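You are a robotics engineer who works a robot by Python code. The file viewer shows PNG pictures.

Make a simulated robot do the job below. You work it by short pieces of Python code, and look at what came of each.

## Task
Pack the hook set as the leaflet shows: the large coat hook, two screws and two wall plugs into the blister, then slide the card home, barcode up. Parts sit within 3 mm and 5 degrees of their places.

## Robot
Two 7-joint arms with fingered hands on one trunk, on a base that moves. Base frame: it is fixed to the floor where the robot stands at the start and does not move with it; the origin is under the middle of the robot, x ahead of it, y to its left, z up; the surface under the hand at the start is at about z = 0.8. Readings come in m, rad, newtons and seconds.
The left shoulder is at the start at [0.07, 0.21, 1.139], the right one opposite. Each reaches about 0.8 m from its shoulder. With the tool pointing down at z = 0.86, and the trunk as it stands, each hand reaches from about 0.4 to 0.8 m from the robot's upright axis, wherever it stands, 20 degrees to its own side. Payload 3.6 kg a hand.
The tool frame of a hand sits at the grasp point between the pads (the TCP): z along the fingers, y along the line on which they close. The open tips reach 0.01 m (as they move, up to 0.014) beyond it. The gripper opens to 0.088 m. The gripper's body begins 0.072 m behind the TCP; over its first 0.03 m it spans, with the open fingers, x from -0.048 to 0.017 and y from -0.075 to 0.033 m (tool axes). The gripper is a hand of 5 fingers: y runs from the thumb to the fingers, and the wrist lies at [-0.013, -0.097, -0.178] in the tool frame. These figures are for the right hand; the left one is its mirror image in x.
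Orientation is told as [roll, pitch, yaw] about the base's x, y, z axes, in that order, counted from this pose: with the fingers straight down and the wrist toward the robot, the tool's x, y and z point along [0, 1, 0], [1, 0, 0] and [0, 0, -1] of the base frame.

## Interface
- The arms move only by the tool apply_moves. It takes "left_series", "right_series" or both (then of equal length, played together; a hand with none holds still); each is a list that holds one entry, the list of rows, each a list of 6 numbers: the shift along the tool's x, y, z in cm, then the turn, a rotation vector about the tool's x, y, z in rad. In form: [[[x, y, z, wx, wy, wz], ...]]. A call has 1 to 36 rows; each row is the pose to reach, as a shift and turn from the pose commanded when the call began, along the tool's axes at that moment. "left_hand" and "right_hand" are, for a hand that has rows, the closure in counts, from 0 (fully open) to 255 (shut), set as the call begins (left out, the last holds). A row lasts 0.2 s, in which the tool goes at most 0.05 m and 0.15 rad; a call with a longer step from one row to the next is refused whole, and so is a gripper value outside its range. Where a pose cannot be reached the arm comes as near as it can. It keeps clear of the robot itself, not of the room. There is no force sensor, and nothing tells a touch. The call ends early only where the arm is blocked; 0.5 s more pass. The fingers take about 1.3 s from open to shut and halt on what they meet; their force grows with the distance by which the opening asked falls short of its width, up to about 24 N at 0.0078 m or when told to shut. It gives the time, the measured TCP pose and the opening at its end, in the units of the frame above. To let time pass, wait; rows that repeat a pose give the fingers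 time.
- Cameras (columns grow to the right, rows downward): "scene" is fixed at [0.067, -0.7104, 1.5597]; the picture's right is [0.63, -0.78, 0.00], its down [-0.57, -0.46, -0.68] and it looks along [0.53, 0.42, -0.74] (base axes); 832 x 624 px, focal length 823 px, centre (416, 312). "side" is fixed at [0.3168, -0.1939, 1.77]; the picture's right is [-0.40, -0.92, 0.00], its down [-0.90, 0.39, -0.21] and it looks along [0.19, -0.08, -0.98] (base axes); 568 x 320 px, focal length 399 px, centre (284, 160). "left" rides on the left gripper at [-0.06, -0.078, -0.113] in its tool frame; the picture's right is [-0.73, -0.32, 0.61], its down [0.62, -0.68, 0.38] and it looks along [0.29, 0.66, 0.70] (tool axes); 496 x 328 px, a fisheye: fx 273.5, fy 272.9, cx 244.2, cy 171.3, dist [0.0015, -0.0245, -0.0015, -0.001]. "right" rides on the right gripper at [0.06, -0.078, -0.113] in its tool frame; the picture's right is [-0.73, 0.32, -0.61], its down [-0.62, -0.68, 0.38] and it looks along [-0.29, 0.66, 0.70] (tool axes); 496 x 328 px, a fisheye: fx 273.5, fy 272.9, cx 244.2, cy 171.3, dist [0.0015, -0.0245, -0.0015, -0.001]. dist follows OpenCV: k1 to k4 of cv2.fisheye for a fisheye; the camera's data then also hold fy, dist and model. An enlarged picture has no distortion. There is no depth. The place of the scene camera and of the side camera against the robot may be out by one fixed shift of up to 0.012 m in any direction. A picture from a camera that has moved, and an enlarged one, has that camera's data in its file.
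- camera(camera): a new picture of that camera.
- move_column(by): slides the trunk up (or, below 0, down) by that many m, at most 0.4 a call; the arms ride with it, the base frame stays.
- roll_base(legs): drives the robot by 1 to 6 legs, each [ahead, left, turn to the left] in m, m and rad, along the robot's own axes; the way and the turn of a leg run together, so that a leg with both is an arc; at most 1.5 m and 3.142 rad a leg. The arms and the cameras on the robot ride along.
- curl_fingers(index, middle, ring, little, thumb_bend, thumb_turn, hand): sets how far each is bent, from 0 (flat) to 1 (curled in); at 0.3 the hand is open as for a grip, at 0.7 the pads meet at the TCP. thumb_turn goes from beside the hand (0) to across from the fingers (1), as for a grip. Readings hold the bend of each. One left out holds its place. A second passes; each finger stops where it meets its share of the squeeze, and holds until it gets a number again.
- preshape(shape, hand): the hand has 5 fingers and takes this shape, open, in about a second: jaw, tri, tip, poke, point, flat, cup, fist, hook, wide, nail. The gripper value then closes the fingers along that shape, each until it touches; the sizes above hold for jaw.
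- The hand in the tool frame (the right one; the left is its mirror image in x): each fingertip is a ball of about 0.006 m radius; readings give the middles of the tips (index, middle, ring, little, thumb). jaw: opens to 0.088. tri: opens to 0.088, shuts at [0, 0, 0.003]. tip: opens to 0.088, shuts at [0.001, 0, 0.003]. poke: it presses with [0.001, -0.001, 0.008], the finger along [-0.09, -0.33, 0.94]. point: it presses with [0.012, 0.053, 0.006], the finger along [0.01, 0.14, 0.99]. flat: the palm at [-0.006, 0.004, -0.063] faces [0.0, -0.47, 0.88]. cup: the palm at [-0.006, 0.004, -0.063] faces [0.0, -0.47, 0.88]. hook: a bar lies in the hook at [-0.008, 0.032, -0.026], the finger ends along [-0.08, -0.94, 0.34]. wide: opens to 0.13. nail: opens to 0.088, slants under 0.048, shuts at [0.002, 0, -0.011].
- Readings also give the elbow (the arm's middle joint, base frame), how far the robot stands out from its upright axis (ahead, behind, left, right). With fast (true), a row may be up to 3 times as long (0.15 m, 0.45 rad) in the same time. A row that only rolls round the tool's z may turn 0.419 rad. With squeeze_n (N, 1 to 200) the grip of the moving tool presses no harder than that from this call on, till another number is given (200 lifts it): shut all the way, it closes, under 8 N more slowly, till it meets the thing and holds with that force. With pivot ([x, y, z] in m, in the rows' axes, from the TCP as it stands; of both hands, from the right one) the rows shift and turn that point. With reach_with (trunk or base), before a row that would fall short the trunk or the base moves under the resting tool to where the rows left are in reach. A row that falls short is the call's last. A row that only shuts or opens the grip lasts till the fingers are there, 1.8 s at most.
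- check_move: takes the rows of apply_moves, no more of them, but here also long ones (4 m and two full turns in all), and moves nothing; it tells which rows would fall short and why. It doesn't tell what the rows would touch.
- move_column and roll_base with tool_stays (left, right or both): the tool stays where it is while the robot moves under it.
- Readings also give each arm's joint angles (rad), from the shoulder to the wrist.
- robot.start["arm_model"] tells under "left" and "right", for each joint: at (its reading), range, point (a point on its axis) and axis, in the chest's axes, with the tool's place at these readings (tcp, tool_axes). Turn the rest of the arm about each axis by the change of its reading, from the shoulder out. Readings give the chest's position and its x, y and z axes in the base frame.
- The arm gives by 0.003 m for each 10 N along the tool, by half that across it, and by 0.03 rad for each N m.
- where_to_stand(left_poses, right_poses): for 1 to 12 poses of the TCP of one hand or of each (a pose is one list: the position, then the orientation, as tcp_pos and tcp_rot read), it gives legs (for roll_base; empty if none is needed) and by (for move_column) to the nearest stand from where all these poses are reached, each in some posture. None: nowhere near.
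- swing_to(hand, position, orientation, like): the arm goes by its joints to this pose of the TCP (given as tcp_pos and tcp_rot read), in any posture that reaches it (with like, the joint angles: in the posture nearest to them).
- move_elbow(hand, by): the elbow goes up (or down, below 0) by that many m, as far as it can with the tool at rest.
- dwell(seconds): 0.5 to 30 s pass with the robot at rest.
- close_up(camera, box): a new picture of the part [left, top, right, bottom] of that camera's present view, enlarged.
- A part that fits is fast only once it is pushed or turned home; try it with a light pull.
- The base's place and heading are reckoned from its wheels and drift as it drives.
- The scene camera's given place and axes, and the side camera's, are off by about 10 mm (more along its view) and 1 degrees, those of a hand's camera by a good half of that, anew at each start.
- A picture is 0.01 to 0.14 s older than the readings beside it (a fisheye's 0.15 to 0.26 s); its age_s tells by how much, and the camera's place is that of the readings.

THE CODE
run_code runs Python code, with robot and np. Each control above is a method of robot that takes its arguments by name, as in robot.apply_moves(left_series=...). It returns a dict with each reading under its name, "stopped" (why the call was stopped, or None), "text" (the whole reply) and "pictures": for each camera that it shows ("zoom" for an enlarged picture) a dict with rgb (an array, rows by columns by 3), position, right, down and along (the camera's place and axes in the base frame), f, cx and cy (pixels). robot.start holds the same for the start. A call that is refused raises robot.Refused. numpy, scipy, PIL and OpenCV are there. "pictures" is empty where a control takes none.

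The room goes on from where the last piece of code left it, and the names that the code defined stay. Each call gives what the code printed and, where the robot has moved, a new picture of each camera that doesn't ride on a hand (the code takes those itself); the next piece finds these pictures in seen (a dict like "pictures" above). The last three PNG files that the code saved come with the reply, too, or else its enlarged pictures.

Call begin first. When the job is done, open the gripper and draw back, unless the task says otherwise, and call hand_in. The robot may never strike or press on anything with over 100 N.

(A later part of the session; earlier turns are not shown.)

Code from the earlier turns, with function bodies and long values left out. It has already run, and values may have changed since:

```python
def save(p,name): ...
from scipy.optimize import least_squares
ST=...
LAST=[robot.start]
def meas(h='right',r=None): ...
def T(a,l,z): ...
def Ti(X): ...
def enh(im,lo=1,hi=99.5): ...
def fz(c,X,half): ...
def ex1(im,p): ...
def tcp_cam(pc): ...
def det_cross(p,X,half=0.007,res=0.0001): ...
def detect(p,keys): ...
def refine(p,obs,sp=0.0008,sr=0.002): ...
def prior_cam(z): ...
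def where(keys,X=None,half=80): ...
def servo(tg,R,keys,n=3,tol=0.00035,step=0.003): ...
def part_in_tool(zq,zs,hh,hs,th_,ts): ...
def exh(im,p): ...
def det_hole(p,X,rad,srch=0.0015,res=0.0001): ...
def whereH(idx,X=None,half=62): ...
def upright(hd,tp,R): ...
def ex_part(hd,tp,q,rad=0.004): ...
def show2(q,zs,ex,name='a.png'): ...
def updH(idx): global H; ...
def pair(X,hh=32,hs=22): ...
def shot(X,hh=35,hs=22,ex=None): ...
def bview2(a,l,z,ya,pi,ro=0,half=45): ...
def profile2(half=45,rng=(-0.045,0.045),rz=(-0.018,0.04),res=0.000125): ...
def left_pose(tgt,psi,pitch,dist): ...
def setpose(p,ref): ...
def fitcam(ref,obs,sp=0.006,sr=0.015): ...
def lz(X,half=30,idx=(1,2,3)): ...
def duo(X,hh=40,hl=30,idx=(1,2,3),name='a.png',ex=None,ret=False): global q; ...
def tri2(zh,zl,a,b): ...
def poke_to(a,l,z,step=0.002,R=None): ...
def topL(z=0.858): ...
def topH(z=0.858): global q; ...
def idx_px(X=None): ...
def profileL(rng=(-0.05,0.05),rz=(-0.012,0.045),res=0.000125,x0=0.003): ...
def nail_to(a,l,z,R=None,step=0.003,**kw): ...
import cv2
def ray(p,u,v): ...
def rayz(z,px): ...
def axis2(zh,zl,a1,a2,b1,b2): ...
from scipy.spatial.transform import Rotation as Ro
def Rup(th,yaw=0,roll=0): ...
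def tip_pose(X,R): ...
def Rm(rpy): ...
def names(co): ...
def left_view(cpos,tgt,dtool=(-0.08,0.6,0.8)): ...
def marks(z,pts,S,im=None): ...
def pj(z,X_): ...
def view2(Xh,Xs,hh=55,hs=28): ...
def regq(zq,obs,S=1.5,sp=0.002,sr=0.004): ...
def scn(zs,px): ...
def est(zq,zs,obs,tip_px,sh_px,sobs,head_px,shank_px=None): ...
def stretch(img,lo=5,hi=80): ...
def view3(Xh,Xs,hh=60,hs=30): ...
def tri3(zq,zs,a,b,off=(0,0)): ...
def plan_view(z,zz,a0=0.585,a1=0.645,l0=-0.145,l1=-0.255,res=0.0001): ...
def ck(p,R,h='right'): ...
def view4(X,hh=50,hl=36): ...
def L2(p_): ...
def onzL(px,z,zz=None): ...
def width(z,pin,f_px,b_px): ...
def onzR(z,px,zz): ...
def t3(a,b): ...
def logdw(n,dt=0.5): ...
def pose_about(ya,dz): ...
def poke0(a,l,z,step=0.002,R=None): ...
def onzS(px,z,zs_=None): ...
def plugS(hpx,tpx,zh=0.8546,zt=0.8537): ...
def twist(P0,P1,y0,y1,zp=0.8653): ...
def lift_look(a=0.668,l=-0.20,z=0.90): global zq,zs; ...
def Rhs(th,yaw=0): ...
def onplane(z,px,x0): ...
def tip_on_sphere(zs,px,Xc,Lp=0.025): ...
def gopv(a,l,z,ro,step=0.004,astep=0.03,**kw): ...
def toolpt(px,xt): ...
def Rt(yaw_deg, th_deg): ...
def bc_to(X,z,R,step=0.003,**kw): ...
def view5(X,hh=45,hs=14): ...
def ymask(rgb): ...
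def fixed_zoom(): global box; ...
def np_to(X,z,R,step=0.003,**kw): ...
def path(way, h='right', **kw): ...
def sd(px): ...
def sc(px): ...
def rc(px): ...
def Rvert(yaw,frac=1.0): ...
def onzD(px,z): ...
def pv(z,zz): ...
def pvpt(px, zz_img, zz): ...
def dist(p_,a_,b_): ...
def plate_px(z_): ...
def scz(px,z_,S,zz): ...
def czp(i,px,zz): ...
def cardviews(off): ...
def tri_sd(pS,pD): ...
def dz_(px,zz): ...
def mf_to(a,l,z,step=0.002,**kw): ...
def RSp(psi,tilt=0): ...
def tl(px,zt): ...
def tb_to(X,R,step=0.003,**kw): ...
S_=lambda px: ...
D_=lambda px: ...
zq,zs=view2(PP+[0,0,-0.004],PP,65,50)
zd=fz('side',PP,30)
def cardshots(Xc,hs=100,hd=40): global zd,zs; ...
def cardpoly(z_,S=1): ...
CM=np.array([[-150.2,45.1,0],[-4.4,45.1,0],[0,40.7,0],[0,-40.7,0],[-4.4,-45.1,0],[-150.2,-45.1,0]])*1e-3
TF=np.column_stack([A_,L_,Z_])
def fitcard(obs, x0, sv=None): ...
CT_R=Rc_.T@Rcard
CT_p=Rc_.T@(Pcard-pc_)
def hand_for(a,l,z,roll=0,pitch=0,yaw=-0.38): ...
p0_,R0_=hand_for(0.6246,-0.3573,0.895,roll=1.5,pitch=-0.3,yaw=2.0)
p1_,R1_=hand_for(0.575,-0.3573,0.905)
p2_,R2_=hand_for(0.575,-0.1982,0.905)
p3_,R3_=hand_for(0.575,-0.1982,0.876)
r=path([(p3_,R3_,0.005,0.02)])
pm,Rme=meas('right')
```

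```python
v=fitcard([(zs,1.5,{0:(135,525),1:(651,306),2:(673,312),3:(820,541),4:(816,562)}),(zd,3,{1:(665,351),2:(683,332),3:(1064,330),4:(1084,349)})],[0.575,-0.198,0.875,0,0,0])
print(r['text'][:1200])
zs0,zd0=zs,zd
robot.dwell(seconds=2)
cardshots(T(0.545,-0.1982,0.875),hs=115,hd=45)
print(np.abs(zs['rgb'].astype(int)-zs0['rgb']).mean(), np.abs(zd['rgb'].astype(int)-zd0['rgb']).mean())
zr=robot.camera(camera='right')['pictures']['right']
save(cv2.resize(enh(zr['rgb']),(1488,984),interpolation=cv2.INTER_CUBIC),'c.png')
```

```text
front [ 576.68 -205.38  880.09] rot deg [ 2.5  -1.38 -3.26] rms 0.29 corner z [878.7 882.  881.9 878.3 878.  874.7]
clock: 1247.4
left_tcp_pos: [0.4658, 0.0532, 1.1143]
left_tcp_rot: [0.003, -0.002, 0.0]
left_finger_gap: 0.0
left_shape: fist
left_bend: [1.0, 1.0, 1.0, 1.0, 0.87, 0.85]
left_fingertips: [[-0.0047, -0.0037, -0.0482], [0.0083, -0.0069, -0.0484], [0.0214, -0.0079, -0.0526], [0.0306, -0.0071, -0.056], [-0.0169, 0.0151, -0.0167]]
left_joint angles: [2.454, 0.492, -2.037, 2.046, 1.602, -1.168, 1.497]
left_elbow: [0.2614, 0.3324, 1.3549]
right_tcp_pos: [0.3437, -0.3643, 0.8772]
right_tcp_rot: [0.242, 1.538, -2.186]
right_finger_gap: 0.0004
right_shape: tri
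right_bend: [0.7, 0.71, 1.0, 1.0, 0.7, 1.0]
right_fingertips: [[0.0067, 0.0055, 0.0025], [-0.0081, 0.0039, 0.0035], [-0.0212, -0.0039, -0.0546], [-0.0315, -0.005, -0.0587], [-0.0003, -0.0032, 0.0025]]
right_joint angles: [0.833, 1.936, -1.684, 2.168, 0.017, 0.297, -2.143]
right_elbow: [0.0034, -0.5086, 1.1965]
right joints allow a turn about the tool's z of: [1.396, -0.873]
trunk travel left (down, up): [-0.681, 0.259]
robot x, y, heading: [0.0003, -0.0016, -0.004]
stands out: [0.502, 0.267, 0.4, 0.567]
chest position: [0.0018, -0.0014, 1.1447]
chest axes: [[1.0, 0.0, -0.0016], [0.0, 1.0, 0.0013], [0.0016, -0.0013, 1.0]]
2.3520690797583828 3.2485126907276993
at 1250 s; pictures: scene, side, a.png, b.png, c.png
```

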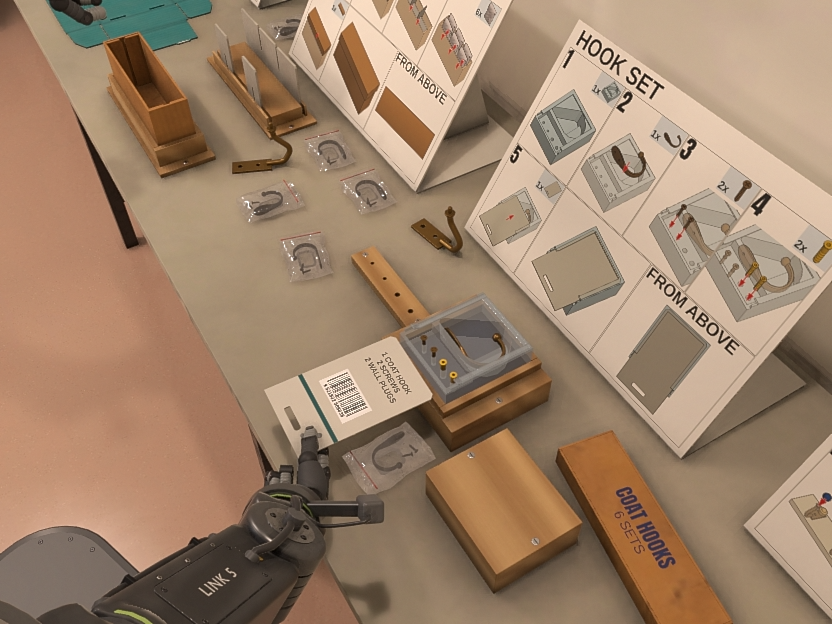

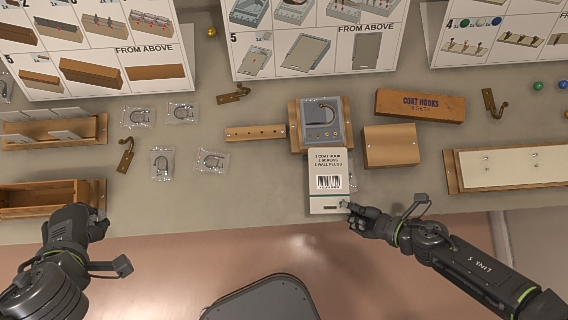

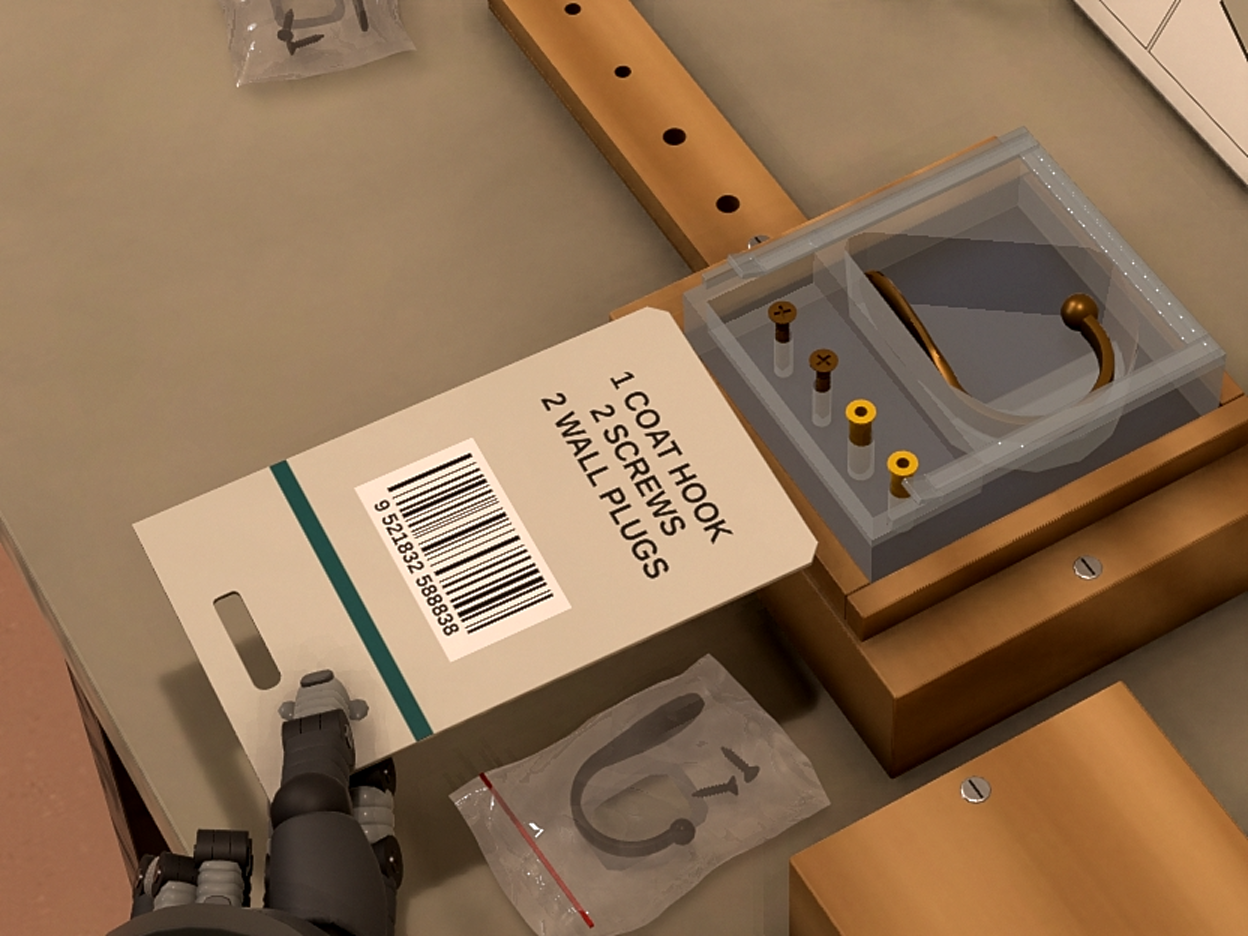

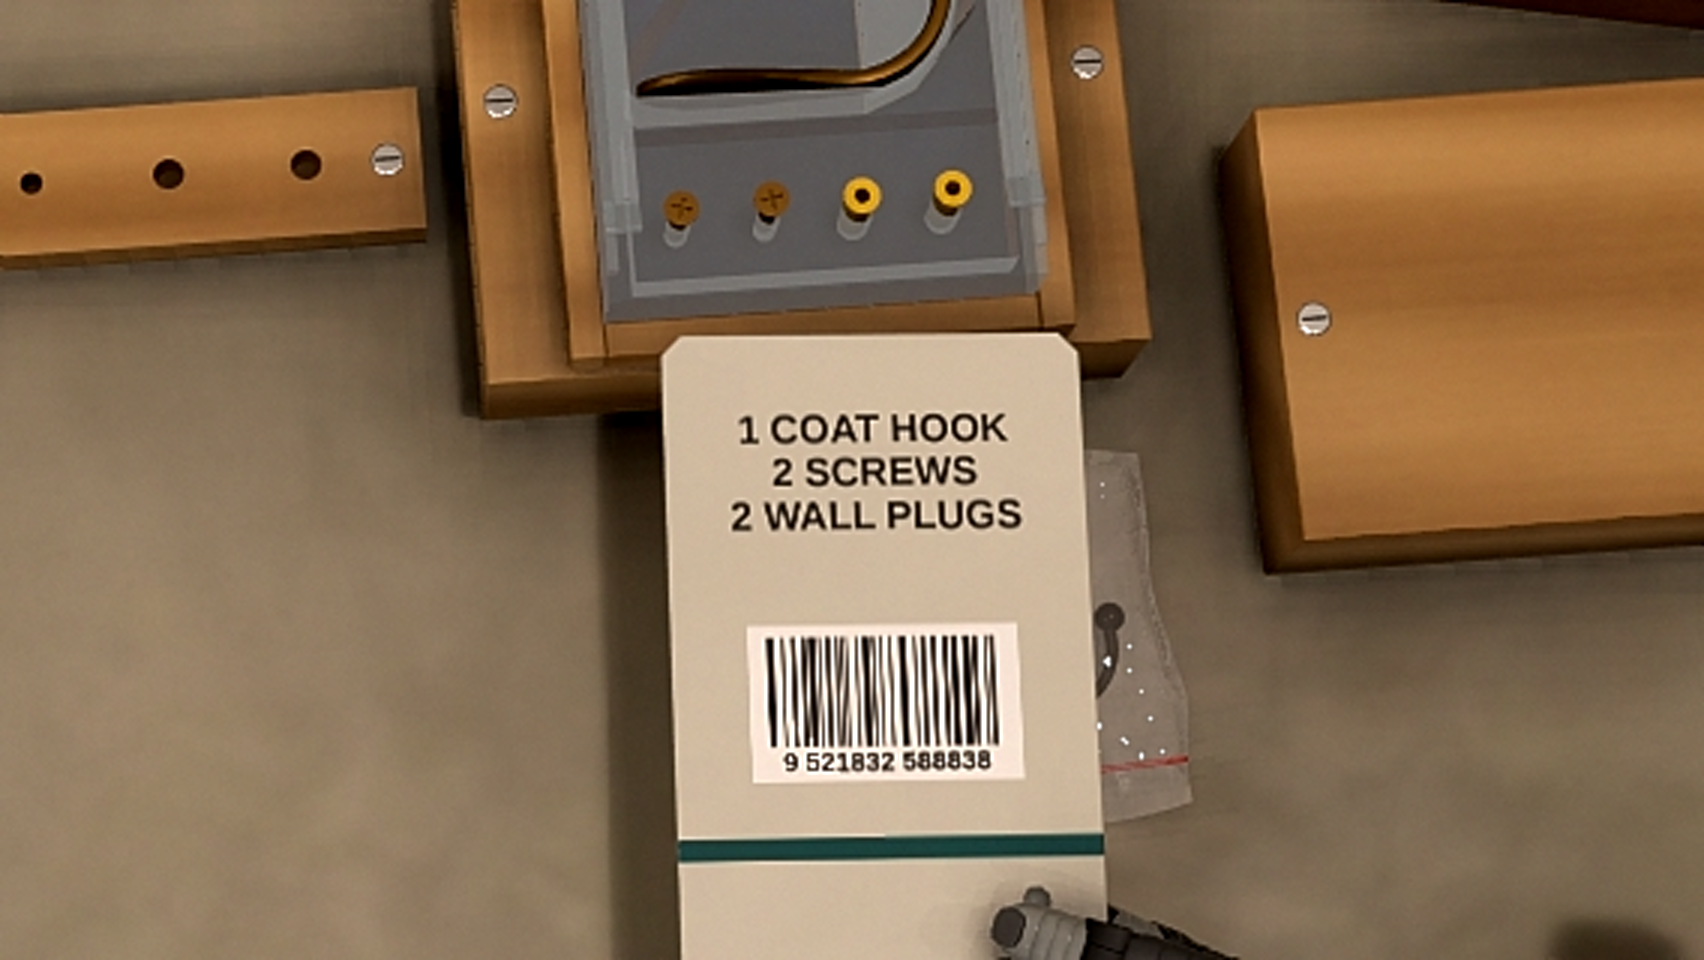

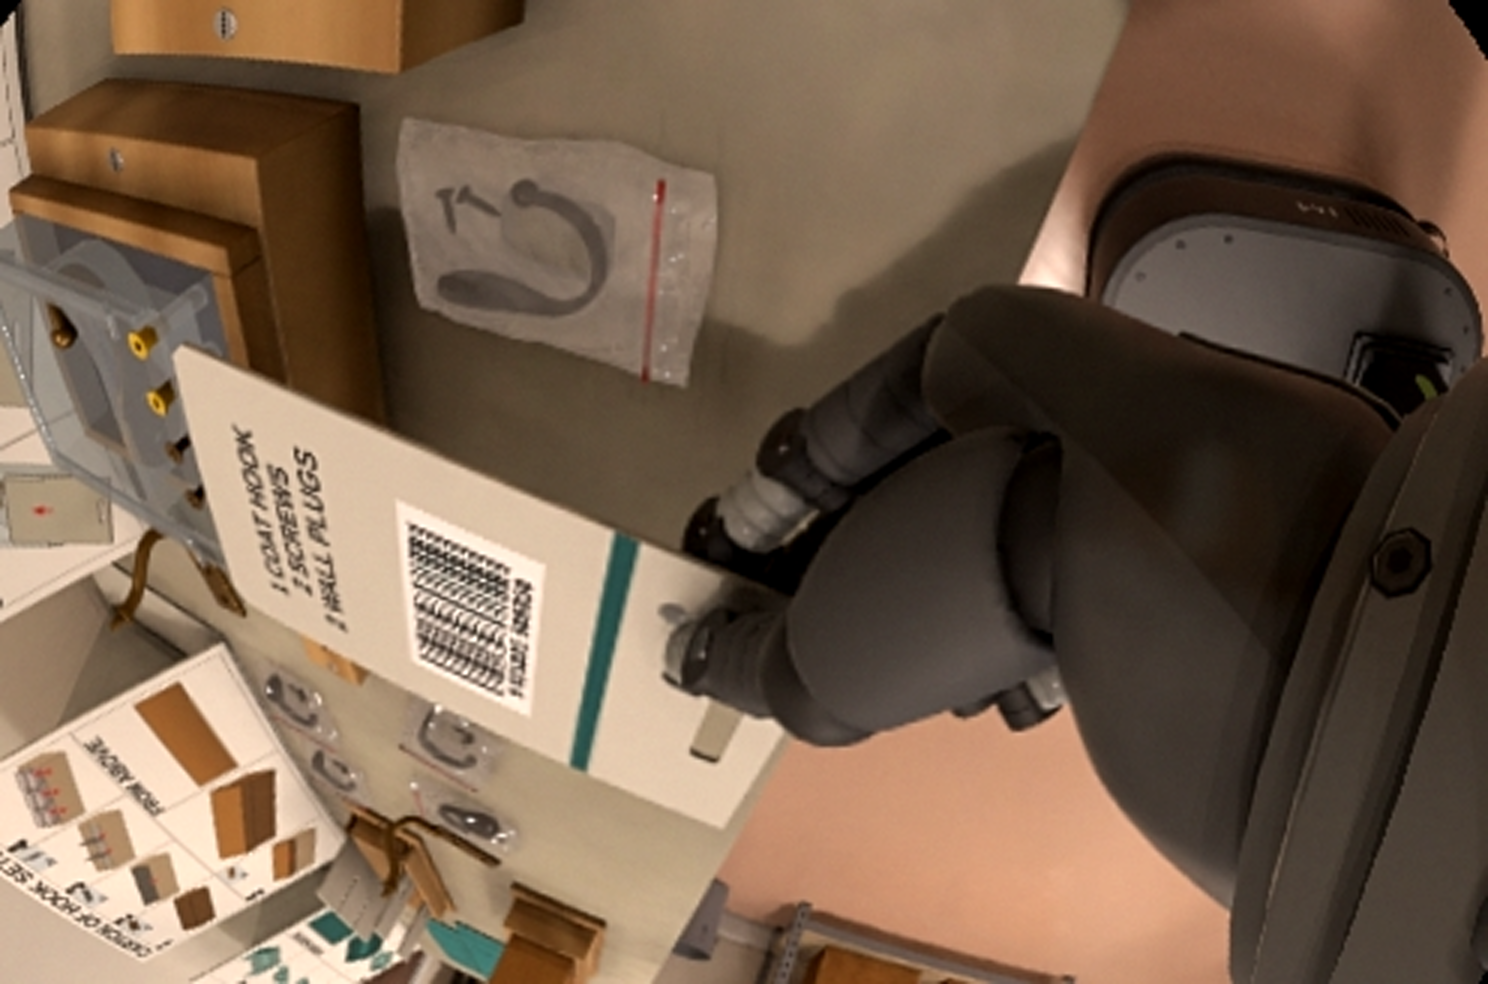

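```python
from scipy.ndimage import map_coordinates, gaussian_filter
print(CM)
def cpts(v,M): return (TF@(v[:3,None]+Ro.from_rotvec(v[3:]).as_matrix()@M.T)).T
def edgefit(zz,v0,amax=1.0,draw=False,wins=(7,4,2,1.2)):
    # edge samples in card frame
    segs=[(CM[0],CM[1],14),(CM[2],CM[3],10),(CM[4],CM[5]*0.6+CM[4]*0.4,10),(CM[5]*0.55+CM[0]*0.45,CM[0],6)]
    Ms=[];Ds=[]
    for a_,b_,n_ in segs:
        d_=(b_-a_)/np.linalg.norm(b_-a_)
        for t_ in np.linspace(0.05,0.95,n_): Ms.append(a_+(b_-a_)*t_);Ds.append(d_)
    Ms=np.array(Ms);Ds=np.array(Ds); cen=CM.mean(0)
    G=[gaussian_filter(z_['rgb'].astype(float)[...,1:].mean(2),0.8) for z_ in zz]
    v=np.array(v0,float)
    for w_ in wins:
        obs=[]
        X=cpts(v,Ms);X2=cpts(v,Ms+Ds*0.002);Xc=cpts(v,cen[None])[0]
        for z_,g in zip(zz,G):
            uc=pj(z_,Xc)
            for i_ in range(len(Ms)):
                if Ti(X[i_])[0]>amax: continue
                u=pj(z_,X[i_]);t_=pj(z_,X2[i_])-u;t_/=np.linalg.norm(t_);n_=np.array([t_[1],-t_[0]])
                if n_@(u-uc)<0:n_=-n_
                mmpx=np.linalg.norm(X[i_]-np.array(z_['position']))/z_['f']*1e3
                W=w_/mmpx+1.5; s_=np.arange(-W,W,0.25)
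                if not(W+3<u[0]<g.shape[1]-W-3 and W+3<u[1]<g.shape[0]-W-3): continue
                pr=np.mean([map_coordinates(g,[u[1]+s_*n_[1]+o*t_[1]-0.5,u[0]+s_*n_[0]+o*t_[0]-0.5],order=1) for o in(-3,-1.5,0,1.5,3)],0)
                gr=-np.gradient(pr)*4; j=np.argmax(gr)
                if gr[j]<4 or j<2 or j>len(gr)-3: continue
                lo,hi=max(0,j-4),min(len(gr),j+5); ww=np.clip(gr[lo:hi]-gr[j]*0.6,0,None); sj=(s_[lo:hi]*ww).sum()/ww.sum()
                obs.append((z_,i_,u+sj*n_,n_,mmpx))
        def res(v):
            X=cpts(v,Ms); return np.array([(pj(z_,X[i_])-u)@n_*m_ for z_,i_,u,n_,m_ in obs])
        s_=least_squares(res,v,x_scale=[1e-3]*3+[1e-2]*3,loss='cauchy',f_scale=max(0.2,w_/6)); v=s_.x
    zc=cpts(v,CM)[:,2]*1e3
    print('front',(v[:3]*1e3).round(2),'rot',np.degrees(v[3:]).round(2),'n',len(obs),'med',np.median(np.abs(s_.fun)).round(2),'z RL,FL,FR,RR',zc[[0,2,3,5]].round(1))
    return v
def look(v0,hs=115,hd=48,ac=None,**kw):
    global zs,zd
    ac=v0[0]-0.05 if ac is None else ac
    Xc=T(ac,-0.1982,0.872); zs=fz('scene',Xc,hs); zd=fz('side',Xc,hd)
    return edgefit([zs,zd],v0,**kw)
def showcs():
    save(cv2.resize(enh(zs['rgb']),(1248,936),interpolation=cv2.INTER_CUBIC),'a.png'); save(cv2.resize(enh(zd['rgb']),(1704,960),interpolation=cv2.INTER_CUBIC),'b.png')
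v1=edgefit([zs0,zd0],v); v1=edgefit([zs,zd],v1)
for i_ in range(3):
    rr=robot.dwell(seconds=0.6); v1=look(v1); print(rr['clock'],rr['right_fingertips'][:2],rr['right_fingertips'][4],rr['right_tcp_pos'])
showcs()
```

```text
[[-0.1502  0.0451  0.    ]
 [-0.0044  0.0451  0.    ]
 [ 0.      0.0407  0.    ]
 [ 0.     -0.0407  0.    ]
 [-0.0044 -0.0451  0.    ]
 [-0.1502 -0.0451  0.    ]]
front [ 576.42 -205.46  880.02] rot [ 2.74 -1.73 -3.58] n 71 med 0.07 z RL,FL,FR,RR [877.9 882.  878.  873.5]
front [ 576.09 -204.43  879.01] rot [ 3.11 -1.21 -3.15] n 71 med 0.05 z RL,FL,FR,RR [878.5 881.2 876.8 873.6]
front [ 576.12 -204.67  880.08] rot [ 2.85 -1.71 -3.23] n 79 med 0.06 z RL,FL,FR,RR [878.1 882.1 878.  873.5]
1251.0 [[0.0095, 0.0044, 0.0039], [-0.0089, 0.0052, 0.0034]] [-0.0001, -0.0056, 0.0016] [0.3437, -0.3644, 0.8772]
front [ 575.08 -202.29  885.69] rot [ 1.77 -4.29 -2.39] n 79 med 0.07 z RL,FL,FR,RR [876.  887.  884.4 873.1]
1251.6 [[0.0082, 0.0044, 0.0028], [-0.0089, 0.0052, 0.0034]] [-0.0006, -0.0053, 0.0019] [0.3437, -0.3644, 0.8772]
front [ 575.12 -202.44  885.65] rot [ 1.67 -4.26 -2.49] n 79 med 0.05 z RL,FL,FR,RR [876.  886.9 884.4 873.2]
1252.2 [[0.0082, 0.0044, 0.0028], [-0.0089, 0.0052, 0.0034]] [-0.0006, -0.0053, 0.0019] [0.3437, -0.3644, 0.8772]
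at 1252 s; pictures: scene, side, a.png, b.png
```

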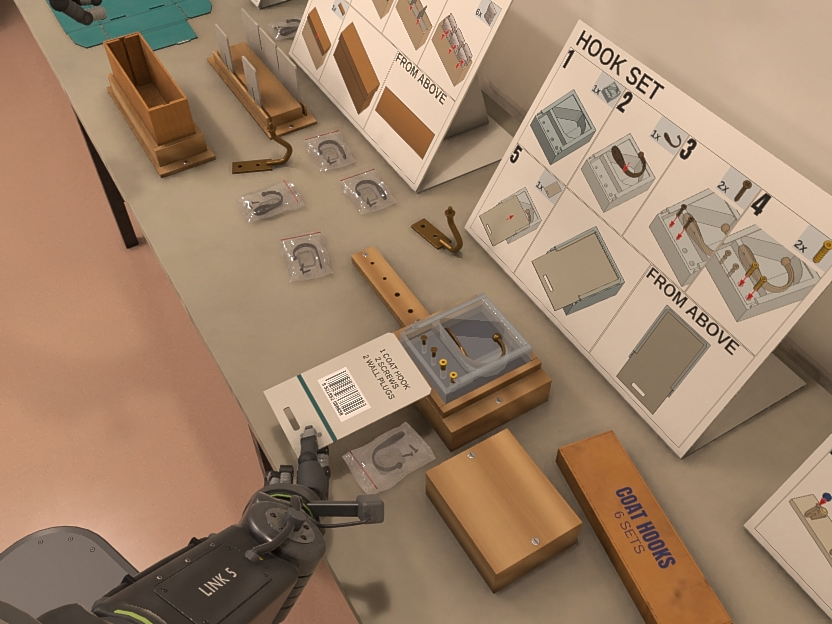

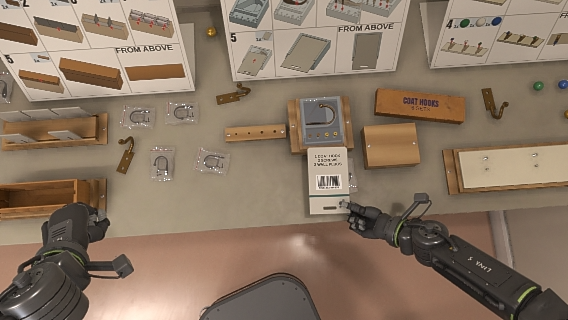

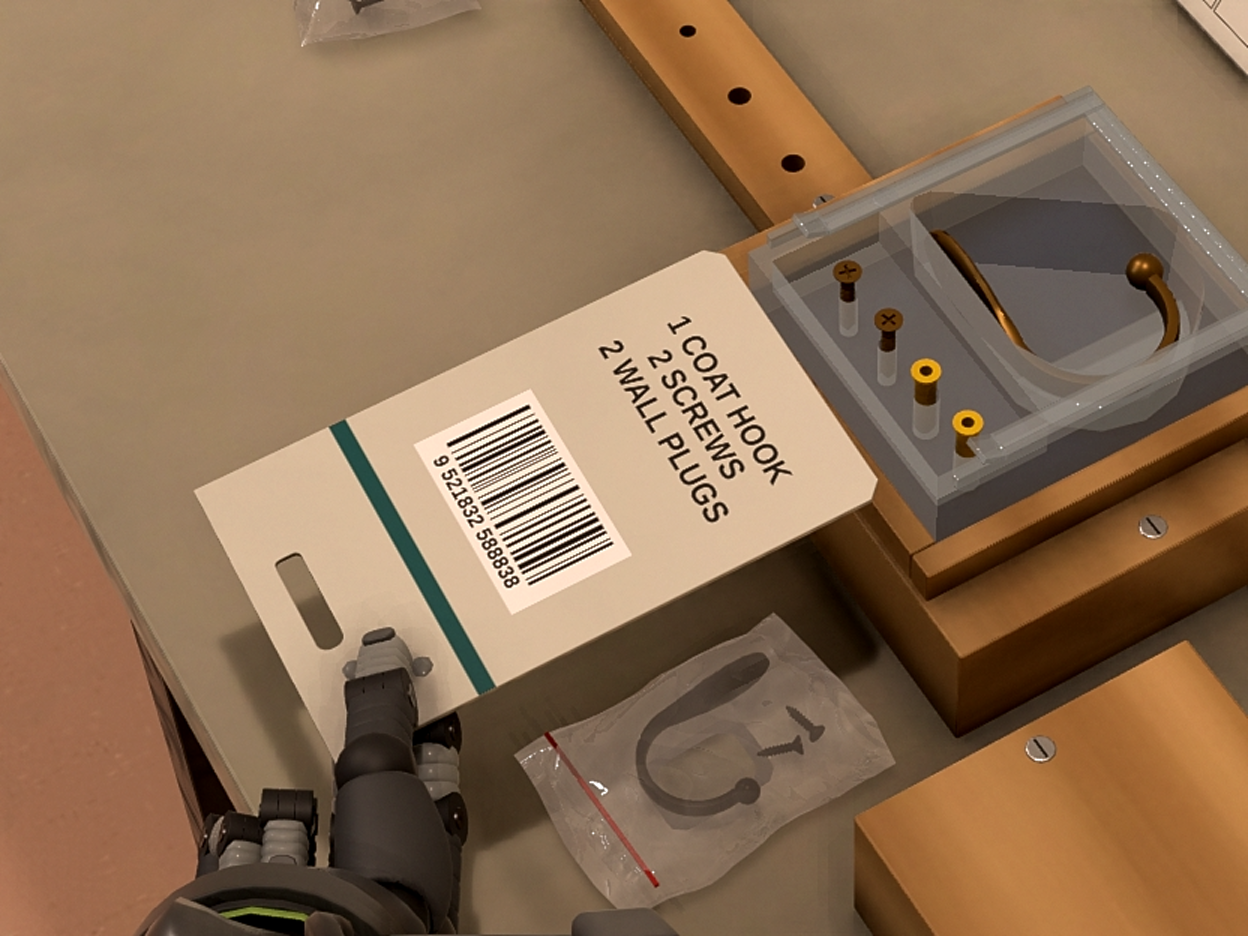

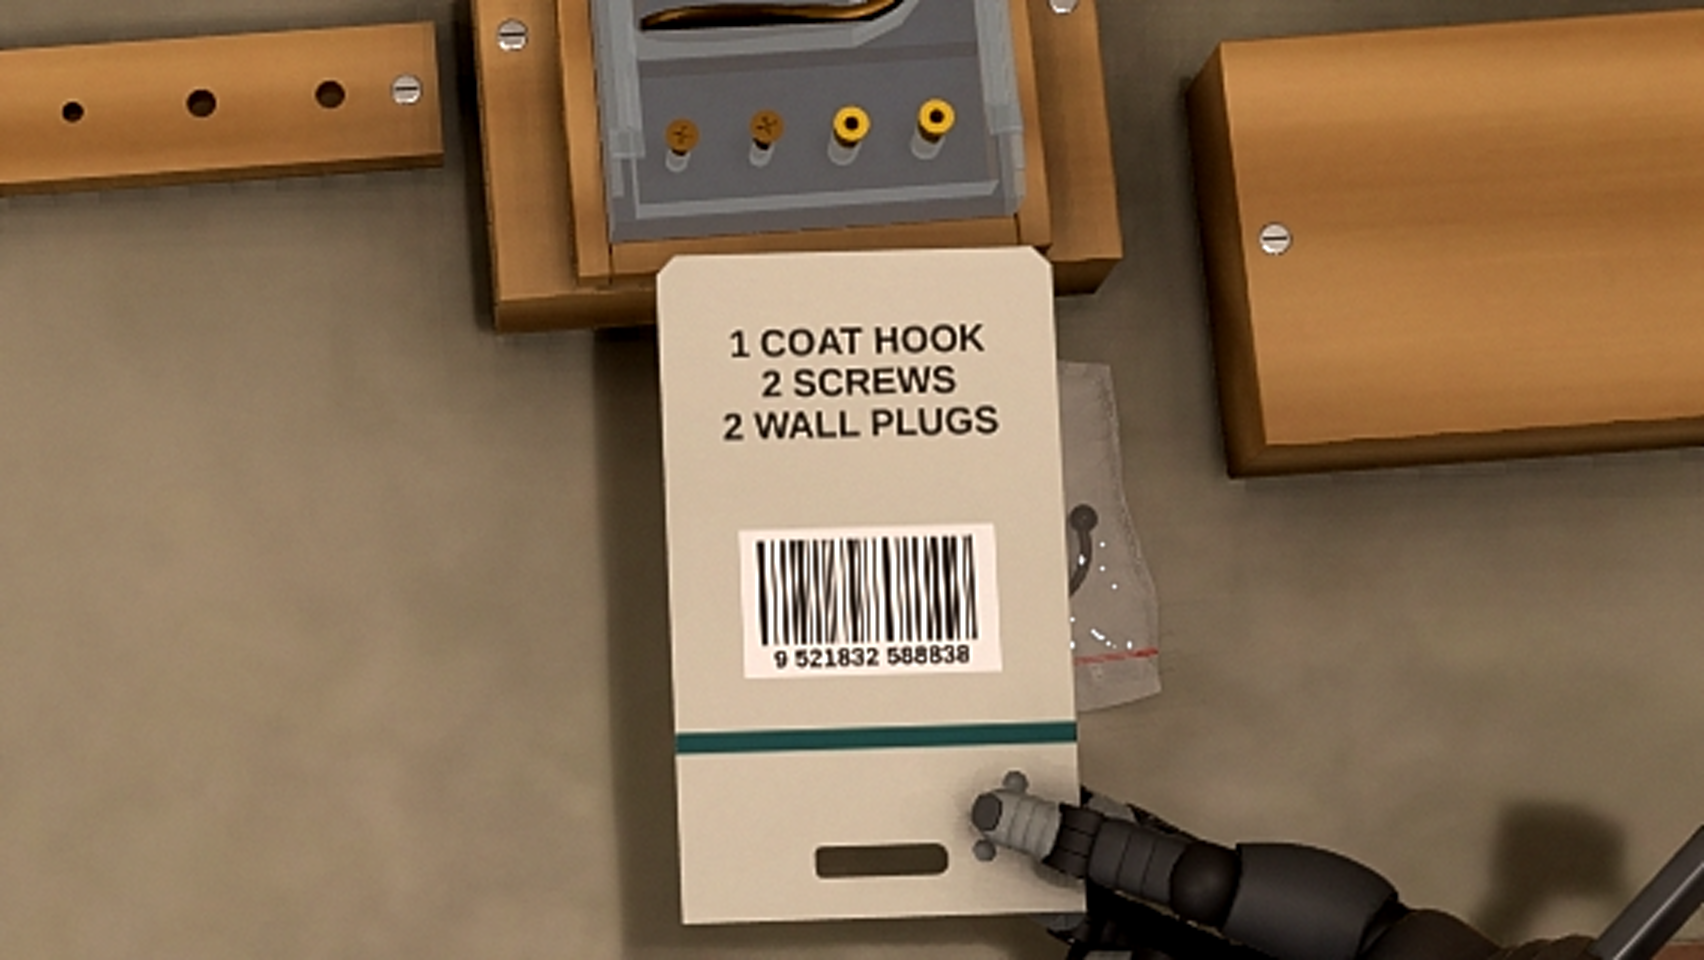

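```python
def upd(v):
    global CT_R,CT_p
    pc,Rc=ST['right']['p'],ST['right']['R']
    Rcard=TF@Ro.from_rotvec(v[3:]).as_matrix(); CT_R=Rc.T@Rcard; CT_p=Rc.T@(TF@v[:3]-pc)
def cmove(a,l,z,roll=0,pitch=0,yaw=-0.38,step=0.004,astep=0.02,**kw):
    p_,R1=hand_for(a,l,z,roll,pitch,yaw)
    rr=path([(p_,R1,step,astep)])
    print(rr['clock'],rr['right_fingertips'][:2],rr['right_fingertips'][4])
    return look(np.array([a,l,z,*np.radians([roll,pitch,yaw])]),**kw)
upd(v1)
v1=cmove(0.586,-0.1982,0.880,pitch=0.0)
upd(v1)
if abs(v1[2]-0.880)<0.004 and abs(v1[1]+0.1982)<0.004:
    v1=cmove(0.596,-0.1982,0.876,pitch=0.5)
showcs()
```

```text
1253.8 [[0.0064, 0.0041, 0.0028], [-0.0061, 0.0043, 0.0029]] [0.0007, -0.0052, 0.0018]
front [ 586.77 -200.32  879.97] rot [-1.84 -0.57 -1.34] n 79 med 0.06 z RL,FL,FR,RR [877.  878.7 881.3 879.9]
1254.7 [[0.0064, 0.0041, 0.0028], [-0.0052, 0.0042, 0.003]] [0.0007, -0.0052, 0.0018]
front [ 596.38 -199.21  871.26] rot [ 0.63  3.12 -0.53] n 79 med 0.08 z RL,FL,FR,RR [879.9 871.7 870.8 879. ]
at 1255 s; pictures: scene, side, a.png, b.png
```

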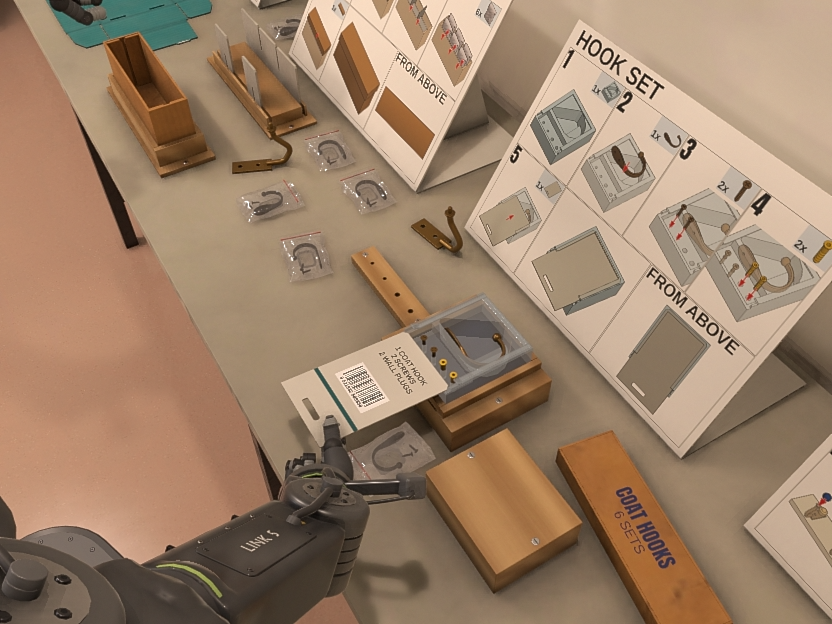

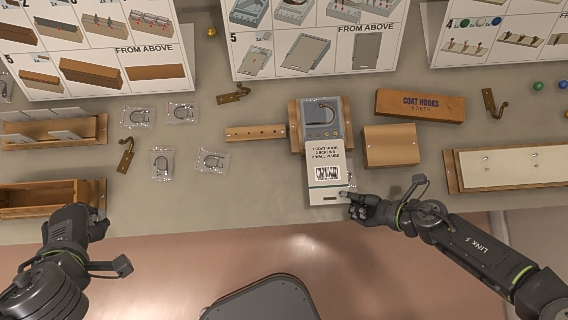

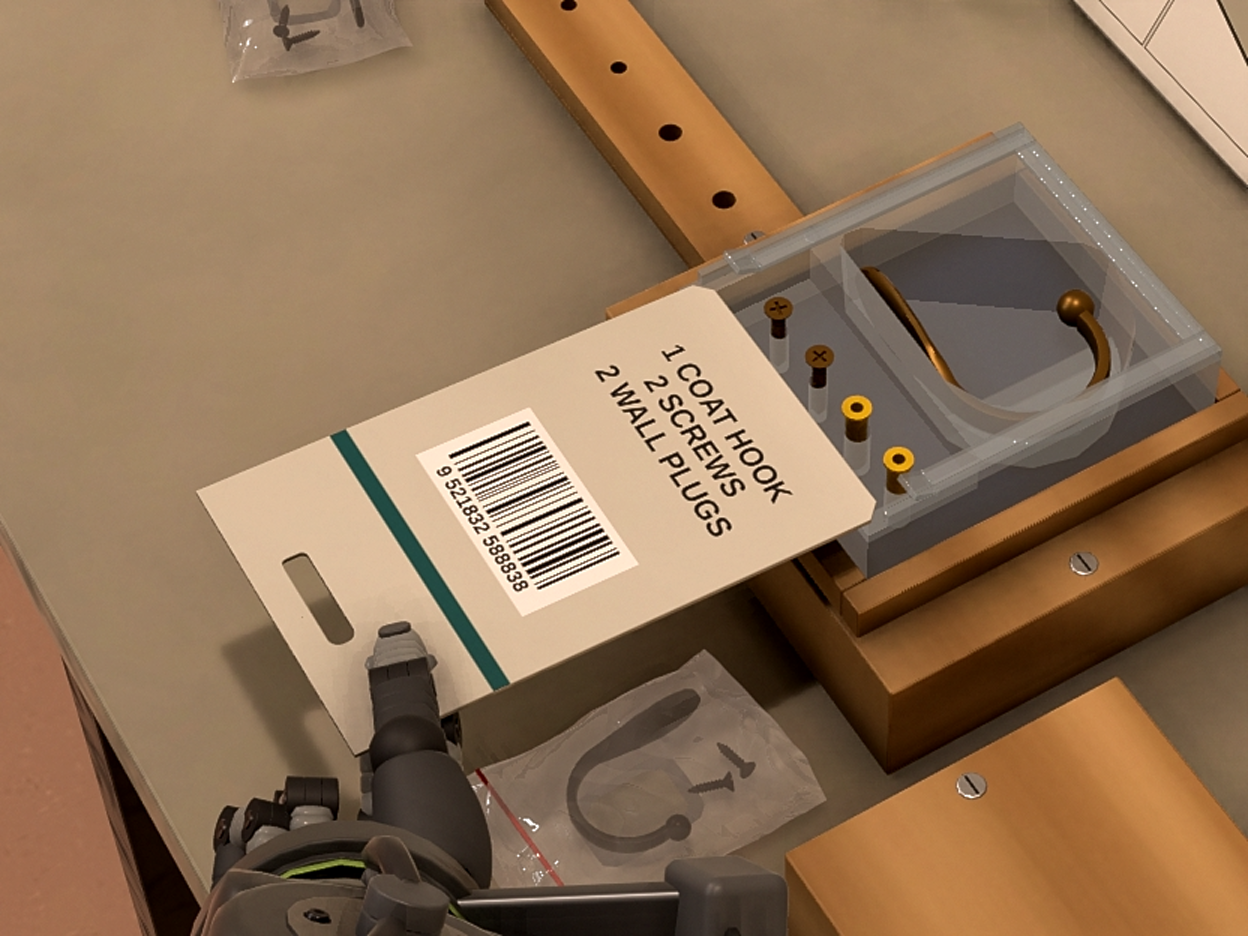

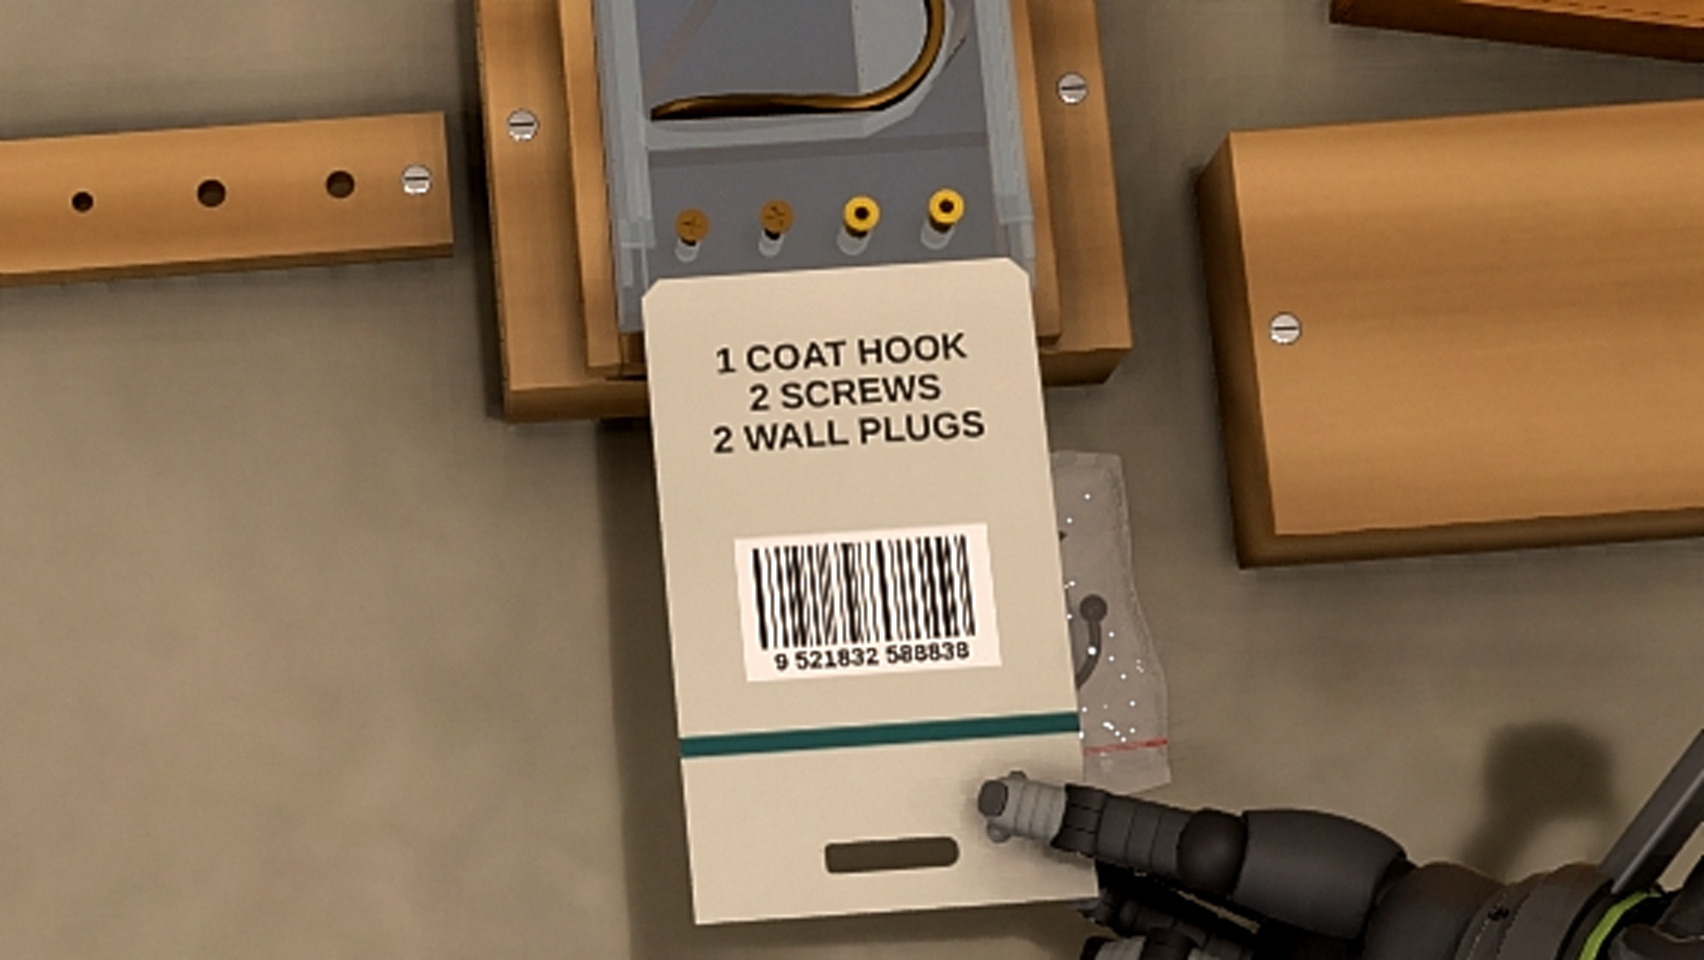

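```python
def dmove(da,dl,dz,v0,step=0.002,rot=None,piv=None,**kw):
    p_,R1=ST['right']['p']+TF@np.array([da,dl,dz]),ST['right']['R']
    if rot is not None:
        dR=Ro.from_rotvec(TF@np.radians(rot)).as_matrix(); R1=dR@R1
    rr=path([(p_,R1,step,0.02)])
    print(rr['clock'],rr['right_fingertips'][:2],rr['right_fingertips'][4],'hand',(Ti(meas('right')[0])*1e3).round(1),'cmd',(Ti(p_)*1e3).round(1))
    return look(np.array(v0),**kw)
def guides():
    out=[]
    for l_ in(-0.155,-0.242):
        z_=fz('scene',T(0.612,l_,0.869),24); out.append(cv2.resize(enh(z_['rgb']),(960,720),interpolation=cv2.INTER_CUBIC))
    save(np.hstack(out),'c.png')
v0=v1.copy(); v0[2]=0.8695; v0[4]=np.radians(1.3)
v1=dmove(0.001,0.0007,-0.006,v0)
guides(); showcs()
```

```text
1256.0 [[0.0064, 0.0027, 0.0038], [-0.0052, 0.0042, 0.003]] [0.0018, -0.005, 0.0022] hand [ 468.4 -225.9  873.9] cmd [ 468.5 -226.7  873.9]
front [ 597.75 -197.51  869.8 ] rot [ 0.87  1.24 -0.36] n 79 med 0.07 z RL,FL,FR,RR [873.8 870.4 869.2 872.4]
at 1256 s; pictures: scene, side, c.png, a.png, b.png
```

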